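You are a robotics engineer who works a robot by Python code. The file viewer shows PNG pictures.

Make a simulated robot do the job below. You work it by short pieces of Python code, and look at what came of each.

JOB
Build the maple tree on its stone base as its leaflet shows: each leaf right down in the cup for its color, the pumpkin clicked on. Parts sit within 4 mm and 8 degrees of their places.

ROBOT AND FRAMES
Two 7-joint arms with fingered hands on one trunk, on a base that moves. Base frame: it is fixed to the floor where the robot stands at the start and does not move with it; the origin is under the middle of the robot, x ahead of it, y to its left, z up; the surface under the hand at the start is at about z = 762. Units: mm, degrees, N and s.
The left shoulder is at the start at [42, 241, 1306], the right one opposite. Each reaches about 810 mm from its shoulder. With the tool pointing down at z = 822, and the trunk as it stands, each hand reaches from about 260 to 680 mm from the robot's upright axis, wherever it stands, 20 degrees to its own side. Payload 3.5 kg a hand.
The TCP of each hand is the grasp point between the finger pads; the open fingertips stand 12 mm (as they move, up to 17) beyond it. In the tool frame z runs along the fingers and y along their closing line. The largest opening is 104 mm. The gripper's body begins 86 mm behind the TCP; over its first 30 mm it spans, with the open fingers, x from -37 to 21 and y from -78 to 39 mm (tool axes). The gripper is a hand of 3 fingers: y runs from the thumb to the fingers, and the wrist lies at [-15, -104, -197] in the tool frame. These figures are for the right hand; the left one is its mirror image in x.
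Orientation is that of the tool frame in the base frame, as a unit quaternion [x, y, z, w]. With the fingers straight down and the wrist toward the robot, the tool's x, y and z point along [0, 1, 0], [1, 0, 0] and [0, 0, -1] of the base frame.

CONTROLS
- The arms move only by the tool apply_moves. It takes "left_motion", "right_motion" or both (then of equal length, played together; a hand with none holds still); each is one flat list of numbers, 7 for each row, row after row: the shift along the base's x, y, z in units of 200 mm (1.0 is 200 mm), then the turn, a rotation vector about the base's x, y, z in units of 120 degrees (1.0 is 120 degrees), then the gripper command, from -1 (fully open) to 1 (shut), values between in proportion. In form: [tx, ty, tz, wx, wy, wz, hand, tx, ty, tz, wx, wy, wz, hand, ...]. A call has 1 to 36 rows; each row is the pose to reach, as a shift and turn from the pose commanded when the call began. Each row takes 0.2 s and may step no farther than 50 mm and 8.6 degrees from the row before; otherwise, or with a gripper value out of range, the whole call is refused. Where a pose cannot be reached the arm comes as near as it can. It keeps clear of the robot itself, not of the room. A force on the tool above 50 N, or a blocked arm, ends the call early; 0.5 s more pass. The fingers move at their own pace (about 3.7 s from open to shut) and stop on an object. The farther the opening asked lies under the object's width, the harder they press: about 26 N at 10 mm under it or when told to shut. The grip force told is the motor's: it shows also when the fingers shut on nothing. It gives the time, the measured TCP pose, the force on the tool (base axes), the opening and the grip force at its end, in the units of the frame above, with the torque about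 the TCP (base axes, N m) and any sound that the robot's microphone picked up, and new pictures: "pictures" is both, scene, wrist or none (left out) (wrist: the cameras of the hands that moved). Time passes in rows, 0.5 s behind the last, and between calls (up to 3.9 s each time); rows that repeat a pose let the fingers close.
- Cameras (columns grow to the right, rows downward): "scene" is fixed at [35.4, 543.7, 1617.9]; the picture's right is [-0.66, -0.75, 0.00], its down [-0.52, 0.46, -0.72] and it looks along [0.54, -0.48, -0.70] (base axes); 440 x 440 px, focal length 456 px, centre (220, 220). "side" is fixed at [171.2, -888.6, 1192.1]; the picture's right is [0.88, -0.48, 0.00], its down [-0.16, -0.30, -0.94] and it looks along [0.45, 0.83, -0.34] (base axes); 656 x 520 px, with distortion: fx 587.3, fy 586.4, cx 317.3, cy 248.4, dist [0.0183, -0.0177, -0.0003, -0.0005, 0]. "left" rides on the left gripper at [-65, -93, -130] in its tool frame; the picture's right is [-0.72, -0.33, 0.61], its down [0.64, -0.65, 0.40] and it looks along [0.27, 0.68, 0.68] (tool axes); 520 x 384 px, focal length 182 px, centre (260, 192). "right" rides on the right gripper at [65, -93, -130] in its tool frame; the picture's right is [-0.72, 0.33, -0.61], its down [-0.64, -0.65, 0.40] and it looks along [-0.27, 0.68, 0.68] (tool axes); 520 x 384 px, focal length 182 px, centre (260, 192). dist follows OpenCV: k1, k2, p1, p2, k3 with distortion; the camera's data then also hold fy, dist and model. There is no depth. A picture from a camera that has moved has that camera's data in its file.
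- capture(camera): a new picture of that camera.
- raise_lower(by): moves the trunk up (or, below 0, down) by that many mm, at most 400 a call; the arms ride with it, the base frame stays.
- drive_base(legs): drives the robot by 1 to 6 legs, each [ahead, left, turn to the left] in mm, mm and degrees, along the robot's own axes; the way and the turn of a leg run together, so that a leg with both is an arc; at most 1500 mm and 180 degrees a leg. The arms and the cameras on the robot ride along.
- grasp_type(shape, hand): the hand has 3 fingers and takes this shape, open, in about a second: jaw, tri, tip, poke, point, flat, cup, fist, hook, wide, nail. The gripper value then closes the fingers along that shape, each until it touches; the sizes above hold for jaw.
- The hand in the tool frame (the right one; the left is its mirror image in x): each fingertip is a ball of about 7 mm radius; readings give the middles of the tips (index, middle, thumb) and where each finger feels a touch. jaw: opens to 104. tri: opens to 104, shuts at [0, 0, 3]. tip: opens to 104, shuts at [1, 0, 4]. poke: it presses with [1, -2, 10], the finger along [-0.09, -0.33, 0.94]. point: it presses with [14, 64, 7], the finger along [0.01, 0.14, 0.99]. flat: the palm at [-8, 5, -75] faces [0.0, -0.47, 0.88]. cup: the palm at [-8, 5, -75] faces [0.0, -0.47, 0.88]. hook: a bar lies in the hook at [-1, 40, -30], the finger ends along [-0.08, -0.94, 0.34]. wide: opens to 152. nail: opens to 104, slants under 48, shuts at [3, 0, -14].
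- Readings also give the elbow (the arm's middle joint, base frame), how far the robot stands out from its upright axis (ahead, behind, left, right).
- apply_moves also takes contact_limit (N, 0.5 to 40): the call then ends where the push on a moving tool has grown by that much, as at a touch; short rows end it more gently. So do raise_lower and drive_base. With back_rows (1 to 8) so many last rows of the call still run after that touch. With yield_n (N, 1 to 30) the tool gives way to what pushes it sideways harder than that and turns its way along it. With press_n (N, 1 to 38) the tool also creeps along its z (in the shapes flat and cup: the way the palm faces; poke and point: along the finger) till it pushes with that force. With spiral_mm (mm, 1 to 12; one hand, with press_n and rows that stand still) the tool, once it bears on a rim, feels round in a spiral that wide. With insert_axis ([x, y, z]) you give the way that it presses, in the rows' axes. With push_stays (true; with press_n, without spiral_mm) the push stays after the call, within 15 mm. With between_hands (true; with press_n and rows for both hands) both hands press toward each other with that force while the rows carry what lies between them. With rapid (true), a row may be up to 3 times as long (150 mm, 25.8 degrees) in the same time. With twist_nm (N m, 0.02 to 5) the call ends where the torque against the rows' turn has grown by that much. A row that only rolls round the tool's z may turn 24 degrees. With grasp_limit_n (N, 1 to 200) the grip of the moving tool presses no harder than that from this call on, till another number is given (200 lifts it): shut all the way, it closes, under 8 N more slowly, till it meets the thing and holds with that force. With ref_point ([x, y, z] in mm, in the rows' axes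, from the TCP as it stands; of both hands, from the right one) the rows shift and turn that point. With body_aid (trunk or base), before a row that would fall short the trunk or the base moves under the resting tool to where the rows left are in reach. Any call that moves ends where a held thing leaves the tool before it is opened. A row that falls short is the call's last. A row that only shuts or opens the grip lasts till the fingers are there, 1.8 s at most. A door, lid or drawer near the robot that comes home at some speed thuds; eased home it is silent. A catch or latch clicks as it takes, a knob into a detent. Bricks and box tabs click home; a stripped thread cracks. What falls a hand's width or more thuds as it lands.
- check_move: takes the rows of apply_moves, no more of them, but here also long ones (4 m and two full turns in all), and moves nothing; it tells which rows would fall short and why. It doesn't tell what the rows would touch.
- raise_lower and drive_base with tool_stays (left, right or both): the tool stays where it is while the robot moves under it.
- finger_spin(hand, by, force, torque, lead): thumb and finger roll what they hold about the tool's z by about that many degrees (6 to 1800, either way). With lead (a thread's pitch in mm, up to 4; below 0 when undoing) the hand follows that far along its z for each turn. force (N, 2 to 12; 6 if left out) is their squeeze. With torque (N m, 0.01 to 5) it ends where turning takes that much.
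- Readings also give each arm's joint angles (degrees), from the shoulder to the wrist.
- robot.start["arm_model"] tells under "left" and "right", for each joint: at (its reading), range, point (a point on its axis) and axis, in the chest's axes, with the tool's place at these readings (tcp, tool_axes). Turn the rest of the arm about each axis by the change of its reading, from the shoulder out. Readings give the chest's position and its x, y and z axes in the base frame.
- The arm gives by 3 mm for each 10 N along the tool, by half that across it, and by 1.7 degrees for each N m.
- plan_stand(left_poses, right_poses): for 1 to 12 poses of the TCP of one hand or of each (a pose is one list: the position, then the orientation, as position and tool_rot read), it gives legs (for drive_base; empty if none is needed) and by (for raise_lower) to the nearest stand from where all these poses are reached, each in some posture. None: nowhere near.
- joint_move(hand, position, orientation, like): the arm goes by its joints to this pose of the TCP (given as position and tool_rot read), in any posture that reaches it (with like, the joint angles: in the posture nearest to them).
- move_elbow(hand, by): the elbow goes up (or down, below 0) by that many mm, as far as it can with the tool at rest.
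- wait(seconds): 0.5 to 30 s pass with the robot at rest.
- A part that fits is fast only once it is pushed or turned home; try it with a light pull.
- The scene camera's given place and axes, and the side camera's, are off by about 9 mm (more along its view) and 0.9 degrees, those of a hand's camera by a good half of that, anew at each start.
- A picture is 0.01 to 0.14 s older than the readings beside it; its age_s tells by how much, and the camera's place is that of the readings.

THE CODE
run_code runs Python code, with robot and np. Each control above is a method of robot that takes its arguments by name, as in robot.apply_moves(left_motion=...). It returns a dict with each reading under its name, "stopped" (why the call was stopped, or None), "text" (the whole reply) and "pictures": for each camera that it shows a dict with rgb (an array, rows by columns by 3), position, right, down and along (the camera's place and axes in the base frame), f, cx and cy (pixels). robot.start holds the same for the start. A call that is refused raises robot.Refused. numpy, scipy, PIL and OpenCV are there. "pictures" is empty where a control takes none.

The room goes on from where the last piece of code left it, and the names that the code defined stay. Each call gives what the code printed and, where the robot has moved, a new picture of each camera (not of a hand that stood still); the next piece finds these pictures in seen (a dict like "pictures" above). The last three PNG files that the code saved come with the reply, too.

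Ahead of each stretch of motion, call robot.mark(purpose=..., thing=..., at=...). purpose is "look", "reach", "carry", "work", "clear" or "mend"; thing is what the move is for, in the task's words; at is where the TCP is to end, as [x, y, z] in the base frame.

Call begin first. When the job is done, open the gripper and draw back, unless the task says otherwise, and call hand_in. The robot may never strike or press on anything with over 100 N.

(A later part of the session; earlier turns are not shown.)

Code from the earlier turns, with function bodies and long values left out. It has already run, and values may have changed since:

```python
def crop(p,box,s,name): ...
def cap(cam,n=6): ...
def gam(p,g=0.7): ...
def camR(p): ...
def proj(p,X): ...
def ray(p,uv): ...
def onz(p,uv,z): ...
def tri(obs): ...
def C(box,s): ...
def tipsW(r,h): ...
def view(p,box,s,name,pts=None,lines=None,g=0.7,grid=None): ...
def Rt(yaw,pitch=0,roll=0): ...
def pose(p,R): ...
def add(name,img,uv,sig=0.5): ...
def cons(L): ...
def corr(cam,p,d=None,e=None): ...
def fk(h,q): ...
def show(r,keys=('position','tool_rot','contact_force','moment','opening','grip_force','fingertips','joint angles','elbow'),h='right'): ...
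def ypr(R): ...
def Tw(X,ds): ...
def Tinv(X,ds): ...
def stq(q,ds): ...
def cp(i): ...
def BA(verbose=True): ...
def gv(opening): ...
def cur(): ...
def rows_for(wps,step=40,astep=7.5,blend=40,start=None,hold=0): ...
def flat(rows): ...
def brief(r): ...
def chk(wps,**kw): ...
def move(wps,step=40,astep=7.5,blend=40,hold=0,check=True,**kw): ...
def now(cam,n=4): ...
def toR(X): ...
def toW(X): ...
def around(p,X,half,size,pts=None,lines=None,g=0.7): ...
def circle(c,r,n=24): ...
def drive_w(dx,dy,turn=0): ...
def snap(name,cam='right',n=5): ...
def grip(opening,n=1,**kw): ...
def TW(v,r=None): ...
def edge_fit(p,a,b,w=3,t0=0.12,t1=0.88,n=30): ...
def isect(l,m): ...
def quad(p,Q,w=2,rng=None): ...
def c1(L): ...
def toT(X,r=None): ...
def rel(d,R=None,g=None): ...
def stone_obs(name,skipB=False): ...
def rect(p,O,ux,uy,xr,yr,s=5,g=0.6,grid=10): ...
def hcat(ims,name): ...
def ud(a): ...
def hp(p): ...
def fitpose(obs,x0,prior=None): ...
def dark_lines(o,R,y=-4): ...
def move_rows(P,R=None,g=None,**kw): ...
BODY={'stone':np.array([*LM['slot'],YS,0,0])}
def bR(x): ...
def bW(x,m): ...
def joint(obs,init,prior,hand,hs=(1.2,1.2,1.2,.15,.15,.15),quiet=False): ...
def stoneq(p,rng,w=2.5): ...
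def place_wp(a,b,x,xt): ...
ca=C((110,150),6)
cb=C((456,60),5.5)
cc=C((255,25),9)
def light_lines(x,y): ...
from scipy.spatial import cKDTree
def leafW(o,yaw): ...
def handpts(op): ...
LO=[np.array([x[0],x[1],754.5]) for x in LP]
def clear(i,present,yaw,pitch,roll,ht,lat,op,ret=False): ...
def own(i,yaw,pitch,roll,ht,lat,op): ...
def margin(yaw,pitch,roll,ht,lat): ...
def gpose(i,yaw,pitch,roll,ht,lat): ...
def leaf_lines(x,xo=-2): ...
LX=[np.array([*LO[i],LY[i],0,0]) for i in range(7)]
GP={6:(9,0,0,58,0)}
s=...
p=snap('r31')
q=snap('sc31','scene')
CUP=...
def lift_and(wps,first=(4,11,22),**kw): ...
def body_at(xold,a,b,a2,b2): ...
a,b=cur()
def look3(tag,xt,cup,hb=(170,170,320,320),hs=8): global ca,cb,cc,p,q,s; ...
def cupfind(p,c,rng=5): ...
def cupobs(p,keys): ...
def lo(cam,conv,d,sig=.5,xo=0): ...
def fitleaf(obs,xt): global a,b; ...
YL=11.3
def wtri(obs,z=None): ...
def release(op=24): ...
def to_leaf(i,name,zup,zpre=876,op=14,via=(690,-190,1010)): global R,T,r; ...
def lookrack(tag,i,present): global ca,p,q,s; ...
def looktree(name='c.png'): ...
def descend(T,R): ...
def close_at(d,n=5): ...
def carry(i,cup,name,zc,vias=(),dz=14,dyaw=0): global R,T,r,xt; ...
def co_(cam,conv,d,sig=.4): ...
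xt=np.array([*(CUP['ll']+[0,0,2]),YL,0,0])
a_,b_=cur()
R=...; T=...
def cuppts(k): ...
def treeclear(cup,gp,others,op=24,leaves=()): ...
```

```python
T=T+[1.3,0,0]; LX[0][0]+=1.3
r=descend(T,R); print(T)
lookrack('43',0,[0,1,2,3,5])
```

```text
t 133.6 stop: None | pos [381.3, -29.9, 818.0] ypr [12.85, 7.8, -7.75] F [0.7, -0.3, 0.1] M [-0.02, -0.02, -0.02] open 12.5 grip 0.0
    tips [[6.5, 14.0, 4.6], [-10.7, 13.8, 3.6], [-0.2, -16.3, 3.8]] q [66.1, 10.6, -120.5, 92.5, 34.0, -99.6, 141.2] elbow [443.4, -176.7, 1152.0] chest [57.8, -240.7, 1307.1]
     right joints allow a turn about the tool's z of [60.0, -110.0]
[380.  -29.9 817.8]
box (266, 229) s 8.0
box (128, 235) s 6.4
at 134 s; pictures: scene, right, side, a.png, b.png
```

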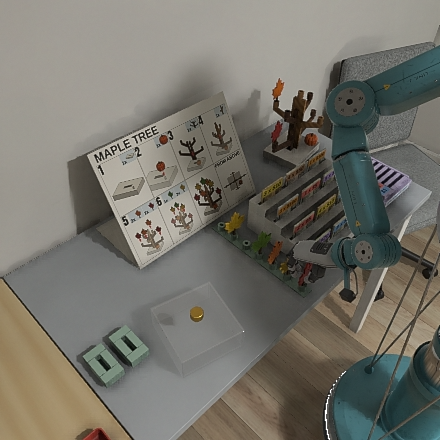

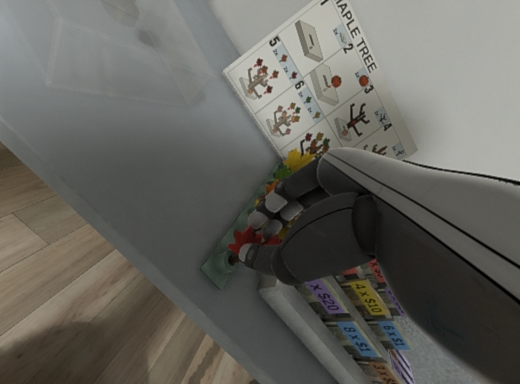

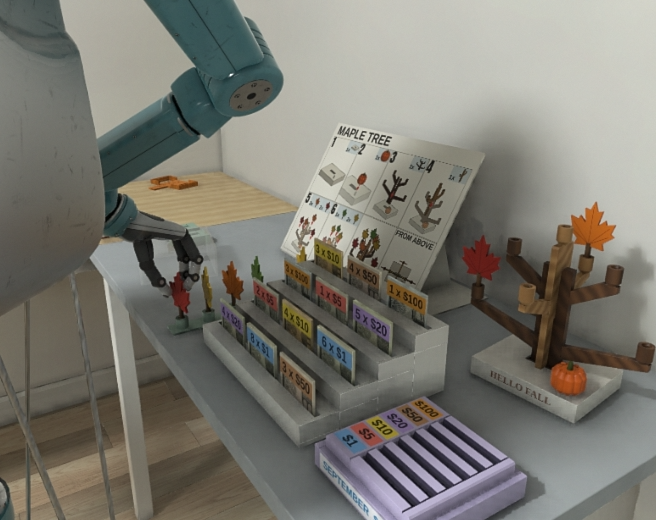

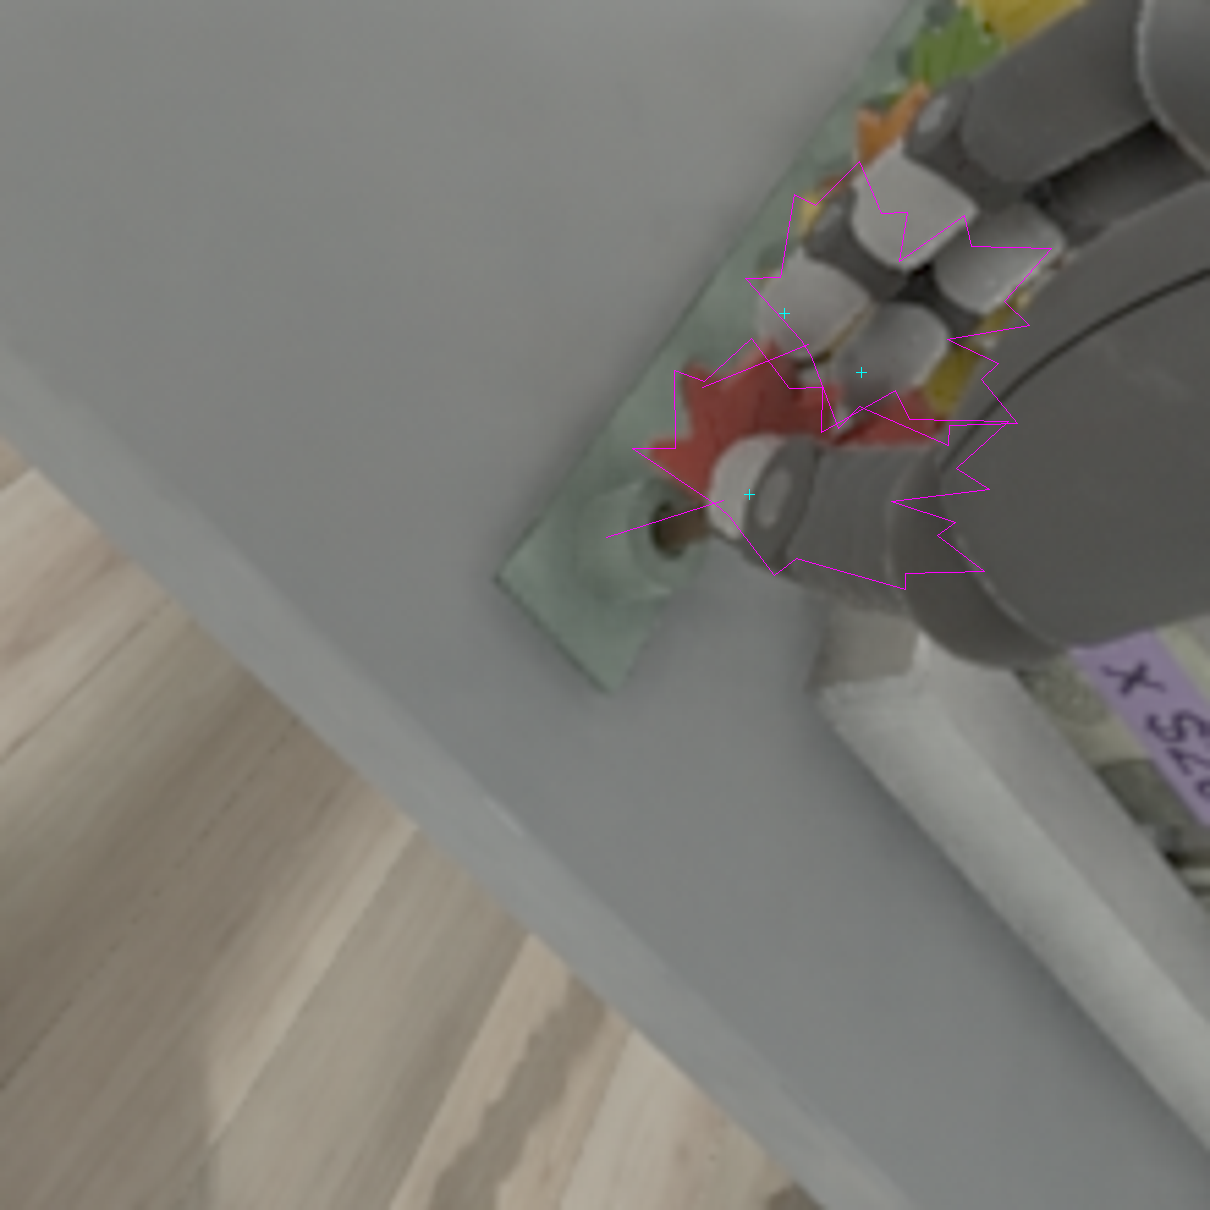

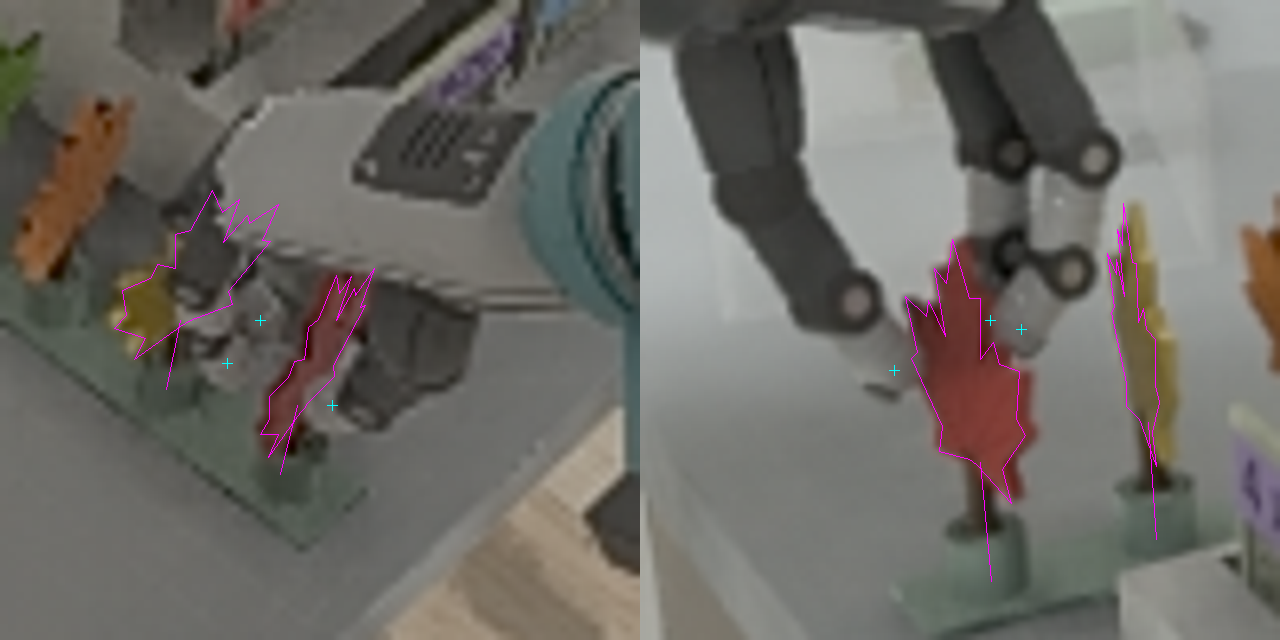

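```python
r=close_at([-0.8,0,0]); assert len(r['right_touch'])==3 and all(t is not None for t in r['right_touch'])
carry(0,'lr','red leaf',975,vias=[(680,-555,990)])
look3('44',xt,'lr',(190,200,300,300),10)
```

```text
t 135.1 stop: None | pos [379.2, -30.6, 820.1] ypr [12.85, 7.8, -7.75] F [-1.1, 0.0, -0.9] M [-0.03, 0.0, -0.01] open 0.0 grip 8.1
    tips [[6.4, 5.4, 4.2], [-10.3, 6.4, 4.2], [-0.3, -8.0, 3.4]] q [66.0, 10.4, -120.4, 92.5, 34.0, -99.8, 141.3] elbow [444.1, -179.8, 1157.0] chest [57.9, -240.7, 1307.1]
     left_mean force [0.28, 0.31, 0.27]
     right_mean force [0.08, 0.01, 0.48]
     right_touch [[5.5, 1.5, 4.0], [-11.8, 1.1, 2.7], [0.9, -2.9, 3.3]]
     right joints allow a turn about the tool's z of [60.0, -110.0]
[ 784.5 -530.2  933. ] [12.8, 7.8, -7.75]
Traceback (most recent call last):
  File "code83", line 2, in <module>
    carry(0,'lr','red leaf',975,vias=[(680,-555,990)])
    ~~~~~^^^^^^^^^^^^^^^^^^^^^^^^^^^^^^^^^^^^^^^^^^^^^
  File "code70", line 7, in carry
    r=lift_and([([a[0],a[1],975],None,None)]+[(v,R,None) for v in vias]+[([T[0],T[1],zc],R,None),(T,None,None)],step=40,blend=30)
  File "code63", line 9, in lift_and
    c=robot.check_move(right_motion=flat(rows)); assert c['text'].startswith('every'),c['text']
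                                                        ~~~~~~~~~~~~~~~~~~~~^^^^^^^^^
AssertionError: right hand would fall short: row 12, 13, 14, 15, 16, 17, 18, 19, 20, 21, 22, 23, 24, 25 (row 12: joint 4 at its end (1 is at the shoulder); short by 15.0 mm and 0.0 degrees; another posture of the arm reaches the last pose; with body_aid the robot looks for a place from which the rows are in reach)
right fingertips at the last pose, as now bent (base frame): [[791.0, -522.0, 928.0], [795.0, -539.0, 931.0], [778.0, -531.0, 928.0]]
at 135 s; pictures: scene, right, side
```

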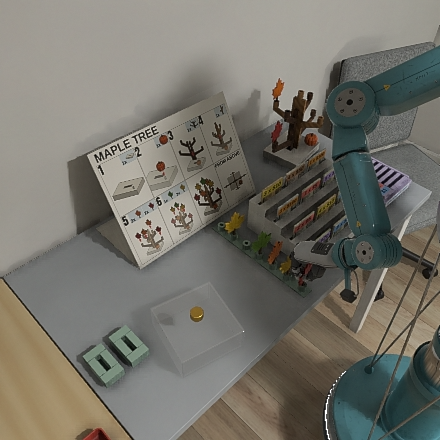

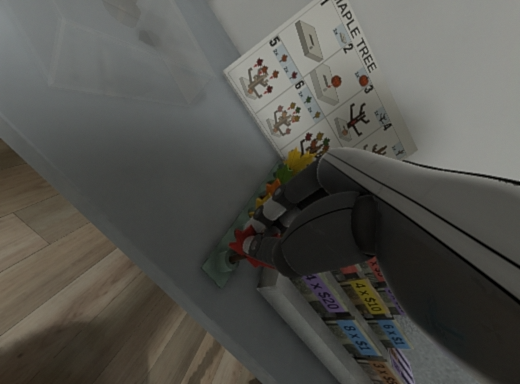

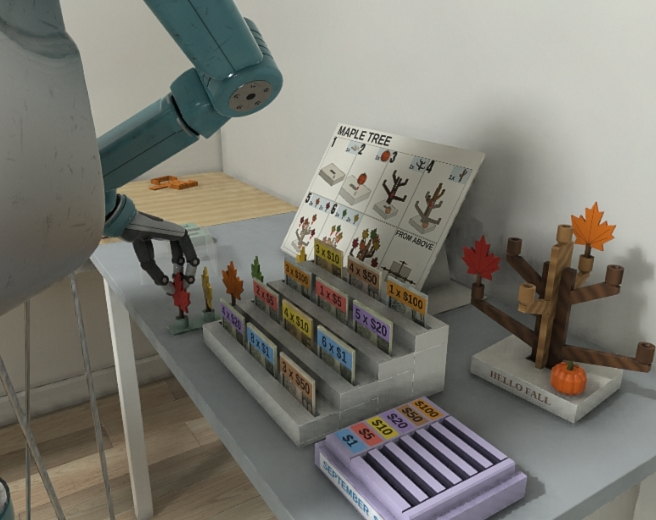

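```python
a_,b_=cur()
for vias in [[(610,-200,990),(700,-430,1000),(722,-548,995)],[(660,-250,990),(710,-550,1000)],[(600,-200,975),(670,-440,985),(710,-552,980)]]:
    chk([([a_[0],a_[1],950],None,None)]+[(v,R,None) for v in vias]+[([T[0],T[1],975],R,None),(T,None,None),(T-[0,0,35],None,None)],step=40,blend=30)
```

```text
25 {'stopped': None, 'text': 'every row is in reach\nright fingertips at the last pose, as now bent (base frame): [[791.0, -522.0, 893.0], [795.0, -539.0, 896.0], [778.0, -531.0, 893.0]]', 'every row is in reach': '', 'right fingertips at the last pose, as now bent (base frame)': [[791.0, -522.0, 893.0], [795.0, -539.0, 896.0], [778.0, -531.0, 893.0]]}
25 {'stopped': None, 'text': 'every row is in reach\nright fingertips at the last pose, as now bent (base frame): [[791.0, -522.0, 893.0], [795.0, -539.0, 896.0], [778.0, -531.0, 893.0]]', 'every row is in reach': '', 'right fingertips at the last pose, as now bent (base frame)': [[791.0, -522.0, 893.0], [795.0, -539.0, 896.0], [778.0, -531.0, 893.0]]}
25 {'stopped': None, 'text': 'every row is in reach\nright fingertips at the last pose, as now bent (base frame): [[791.0, -522.0, 893.0], [795.0, -539.0, 896.0], [778.0, -531.0, 893.0]]', 'every row is in reach': '', 'right fingertips at the last pose, as now bent (base frame)': [[791.0, -522.0, 893.0], [795.0, -539.0, 896.0], [778.0, -531.0, 893.0]]}
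at 135 s; pictures: scene, side
```

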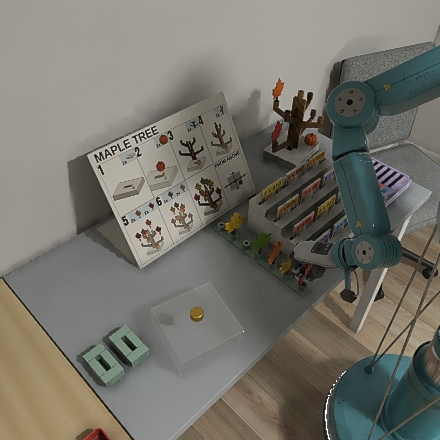

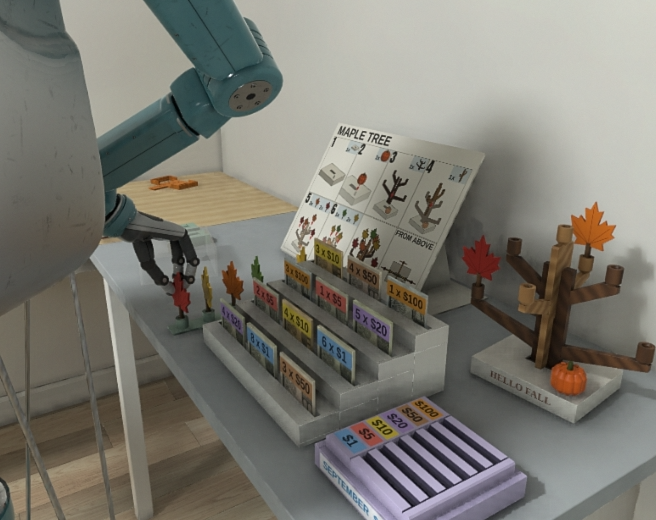

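```python
carry(0,'lr','red leaf',975,vias=[(600,-200,985),(680,-440,1000),(718,-552,992)])
look3('44',xt,'lr',(190,200,300,300),10)
```

```text
[ 784.5 -530.2  933. ] [12.8, 7.8, -7.75]
t 140.9 stop: None | pos [786.4, -531.3, 933.6] ypr [12.61, 7.97, -7.75] F [0.6, -0.2, 0.4] M [-0.03, -0.03, 0.0] open 0.8 grip 7.8
    tips [[5.9, 4.7, 3.9], [-9.4, 7.8, 4.1], [0.1, -8.1, 2.9]] q [89.3, 109.0, -127.8, 83.0, 26.5, -14.9, 74.2] elbow [449.0, -605.6, 1292.7] chest [57.9, -240.7, 1307.1]
     right_touch [[6.6, 0.0, 2.4], [-11.4, 1.3, 3.6], [0.4, -2.8, 3.5]]
     right joints allow a turn about the tool's z of [140.0, -70.0]
box (598, 259) s 10.0
box (287, 71) s 16.0
at 141 s; pictures: scene, right, side, a.png, b.png, c.png
```

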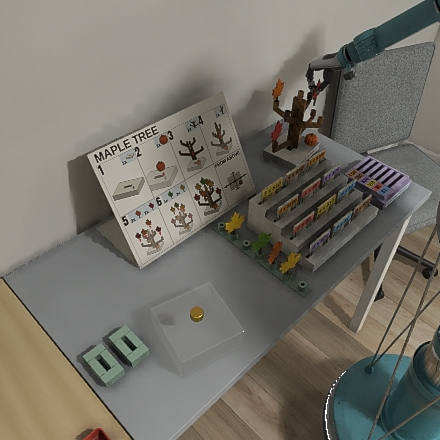

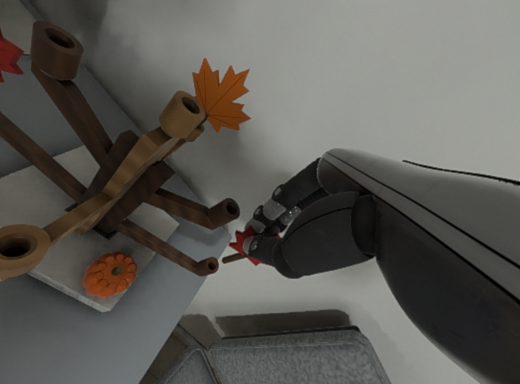

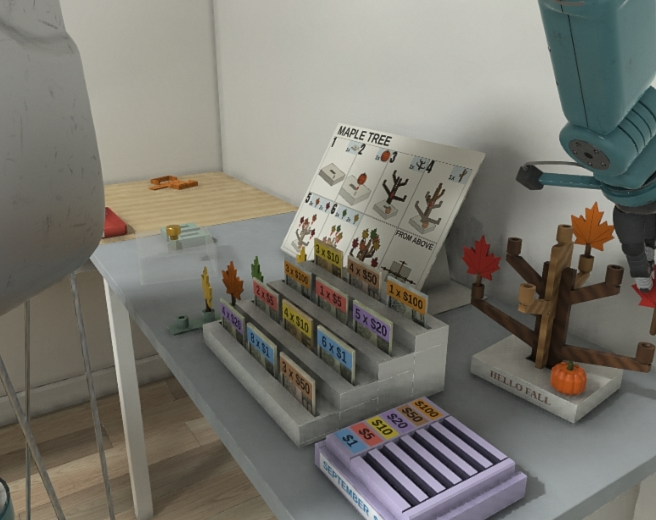

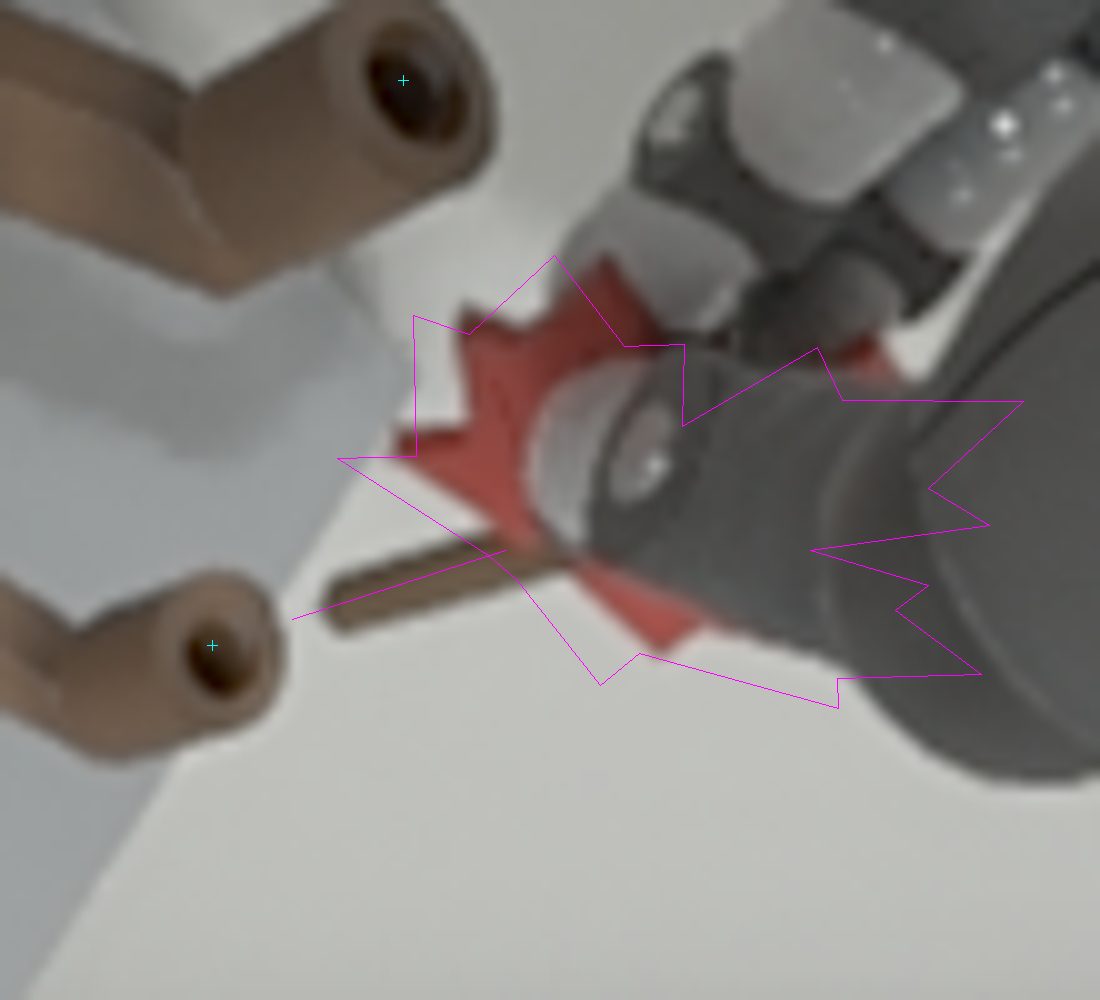

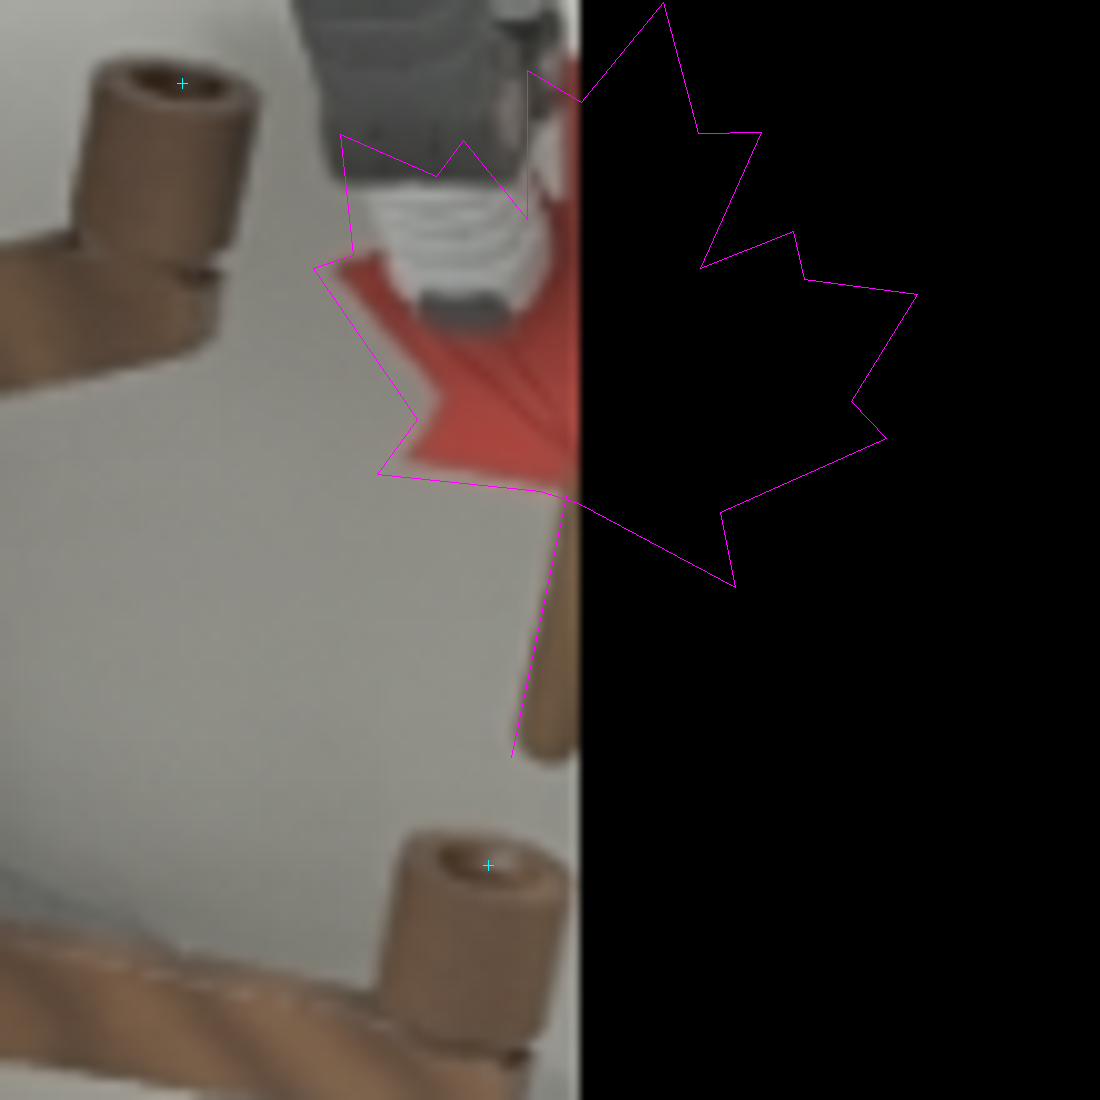

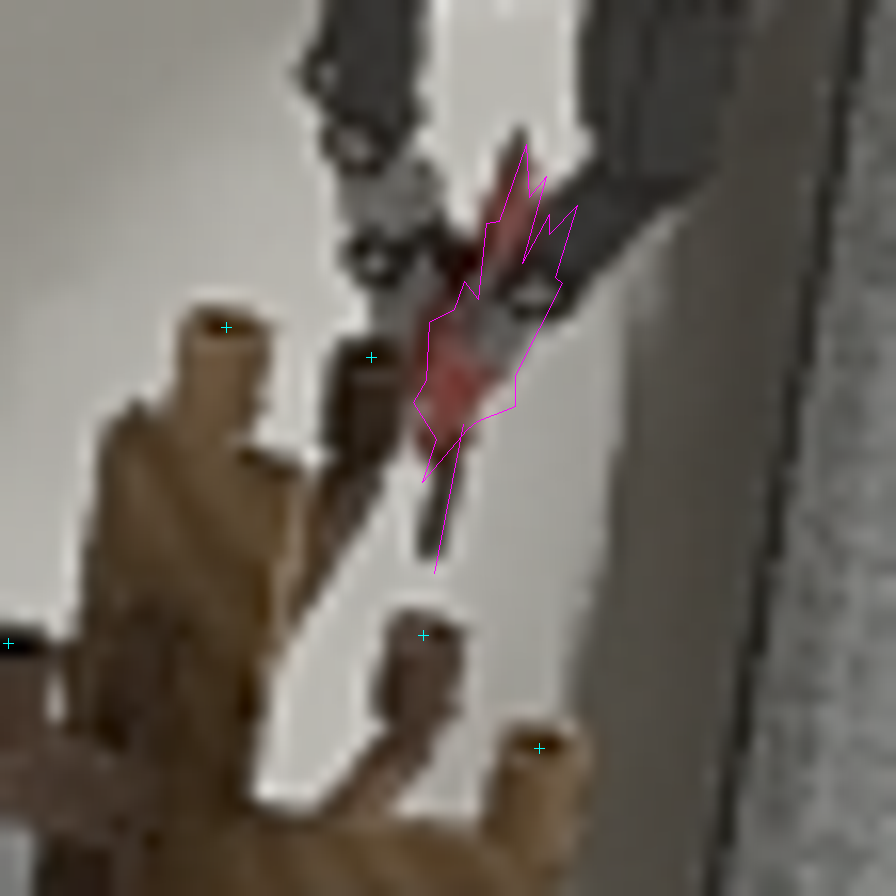

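```python
obs=lo('h',ca,dict(lA=(607,250),lB=(458,303),lC=(388,441),rC=(662,657)),.5,0)+lo('h',ca,dict(foot=(340,606)),.6)
obs+=lo(s,cb,dict(lB=(332,266),lC=(402,460)),.5,-.5)+lo(s,cb,dict(foot=(550,754)),.5)
obs+=lo(q,cc,dict(foot=(430,552),top=(521,122)),.5)
obs+=cupobs(p,['lr','hr','top','hl'])+co_(s,cb,dict(lr=(485,866),hr=(176,80)))+co_(q,cc,dict(top=(226,325),near=(541,746),lr=(428,628)),.5)
h=fitleaf(obs,xt); print(CUP['lr'])
```

```text
lr [0.42, 0.4, 1.2]; hr [0.51, 1.4, 0.8]; top [0.53, 2.4, 0.2]; hl [0.52, 1.2, 0.4]; 
res [-1.6, -0.3, 0.7, 0.7, 0.5, 0.2, -1.7, -0.7, 0.6, 1.0, 1.2, -0.6, 1.6, 1.1, -0.6, -2.0, 0.0, 1.2, -0.1, 1.2, 1.3, -0.6, -0.2, 0.1, 0.1, -0.0, 0.1, -0.4, -0.3, 0.2, -0.1, 0.9, 0.0, 0.3, -0.0, 0.2, -0.0, 1.0]
hand d [-1.35, -0.09, -0.05, -0.0, 0.03, -0.06]
dark [765.03, -430.73, 757.41, -78.93, 0.02, 0.11] sd [0.38, 0.33, 0.3, 0.23, 0.13, 0.21]
light [764.43, -430.38, 777.46, -167.61, -0.07, -0.25] sd [0.57, 0.57, 0.35, 1.17, 0.25, 0.2]
leaf [791.28, -545.68, 868.78, 13.34, -1.45, -0.99] sd [0.53, 0.33, 0.34, 0.89, 0.59, 0.33]
hand [ 786.1 -529.9  931.4] [12.53, 8.19, -7.61]
[ 787.  -543.8  853.7]
at 141 s; pictures: none, as the robot has not moved
```

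```python
xt=np.array([*(CUP['lr']+[0,0,2]),YL+.5,0,0]); w=place_wp(a,b,BODY['leaf'],xt); print(w[0],ypr(w[1]))
r=move([w],step=7,blend=1)
look3('45',xt,'lr',(190,200,300,300),10)
```

```text
[ 784.3 -530.   920.8] [10.96, 6.51, -6.77]
t 142.0 stop: None | pos [783.9, -528.2, 920.1] ypr [10.75, 6.7, -6.83] F [-0.5, -0.3, -0.5] M [-0.02, 0.01, 0.0] open 0.8 grip 7.9
    tips [[5.9, 4.7, 3.9], [-9.4, 7.8, 4.1], [0.1, -8.1, 2.9]] q [90.6, 107.3, -130.9, 81.8, 27.4, -15.1, 76.5] elbow [456.2, -600.2, 1288.6] chest [57.8, -240.7, 1307.1]
     right_touch [[5.6, 0.6, 3.1], [-11.0, 1.8, 3.5], [0.0, -2.4, 2.8]]
     right joints allow a turn about the tool's z of [130.0, -70.0]
box (597, 259) s 10.0
box (287, 71) s 16.0
at 142 s; pictures: scene, right, side, a.png, b.png, c.png
```

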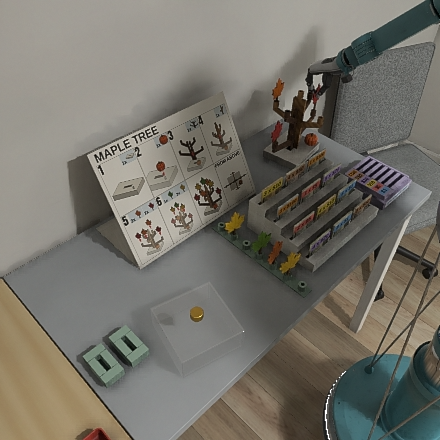

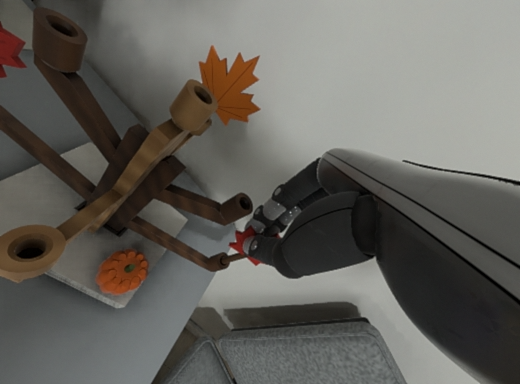

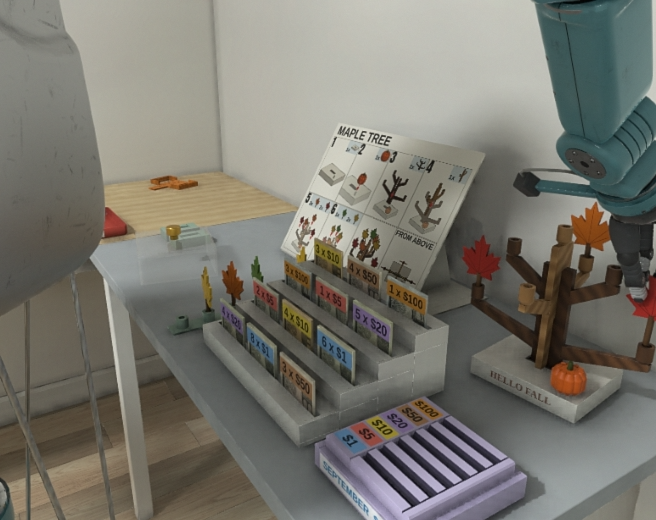

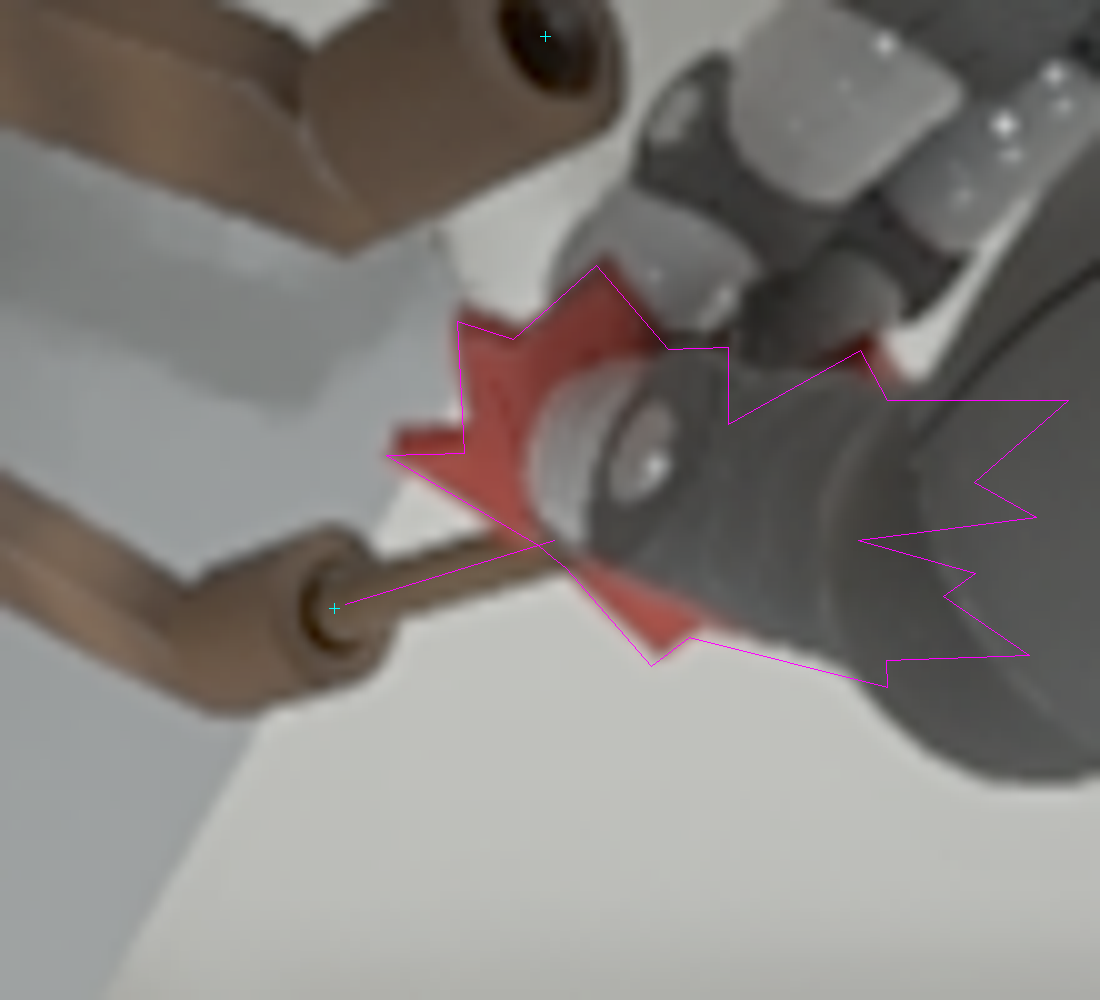

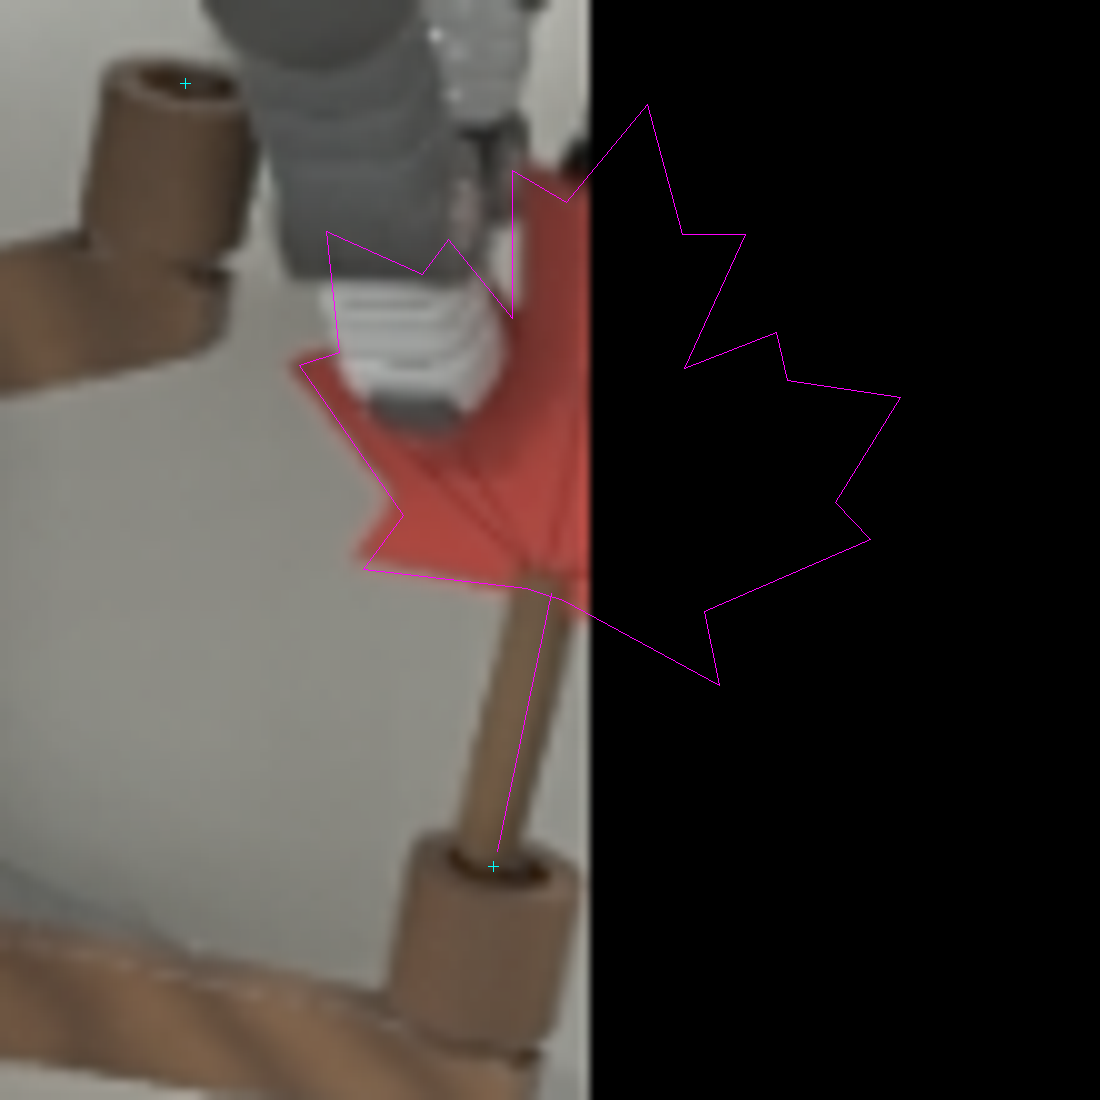

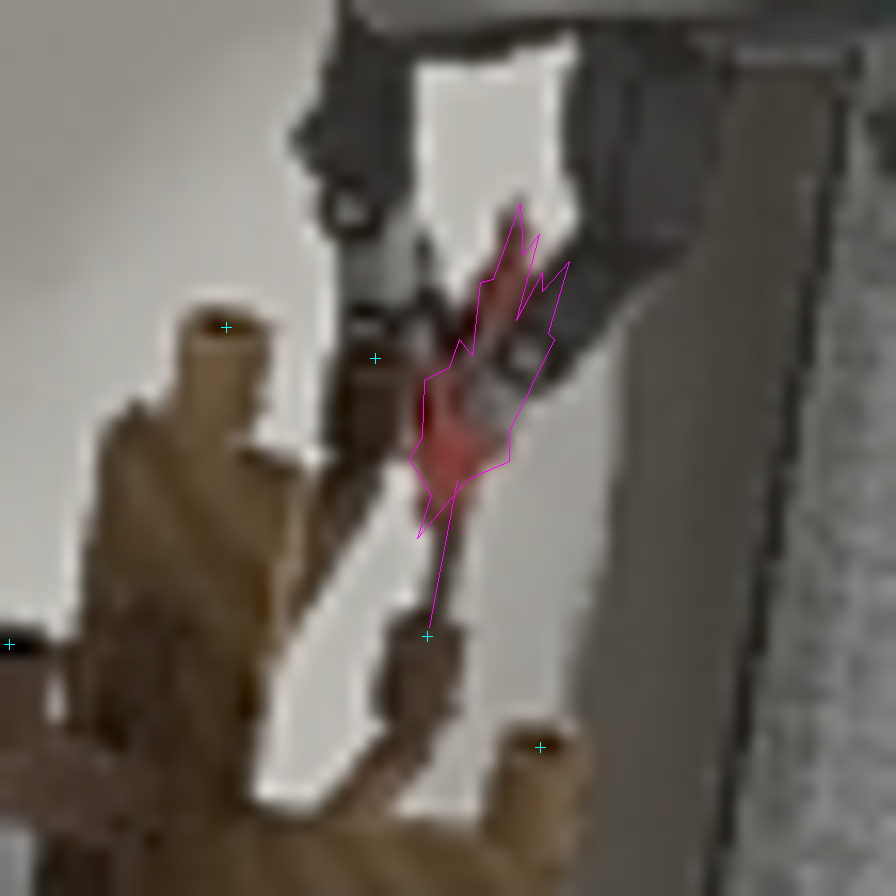

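```python
def insert(name,dx,dy,depth):
    global r
    a0,_=cur(); robot.mark(purpose='work',thing=name,at=[float(a0[0]+dx),float(a0[1]+dy),float(a0[2]-depth)])
    r=move_rows([[dx,dy,-.5]]+[[dx,dy,-z] for z in np.linspace(2.5,depth,7)],contact_limit=2.5)
insert('red leaf',0.4,-0.9,21)
xs=np.array([*(CUP['lr']-[0,0,18]),YL,0,0]); look3('46',xs,'lr',(190,200,300,300),10)
```

```text
t 144.1 stop: None | pos [784.5, -528.9, 898.4] ypr [10.75, 6.7, -6.83] F [-0.2, -0.4, 0.9] M [0.0, 0.02, 0.0] open 0.0 grip 8.0
    tips [[5.9, 4.7, 3.9], [-9.4, 7.8, 4.1], [0.2, -8.3, 3.4]] q [101.2, 106.2, -142.4, 78.3, 21.2, -14.1, 81.8] elbow [460.9, -593.8, 1274.7] chest [57.8, -240.7, 1307.1]
     right_touch [[5.9, 0.7, 3.9], [-11.3, 2.6, 2.9], [0.9, -2.3, 4.1]]
     right joints allow a turn about the tool's z of [130.0, -60.0]
box (597, 259) s 10.0
box (287, 71) s 16.0
at 144 s; pictures: scene, right, side, a.png, b.png, c.png
```

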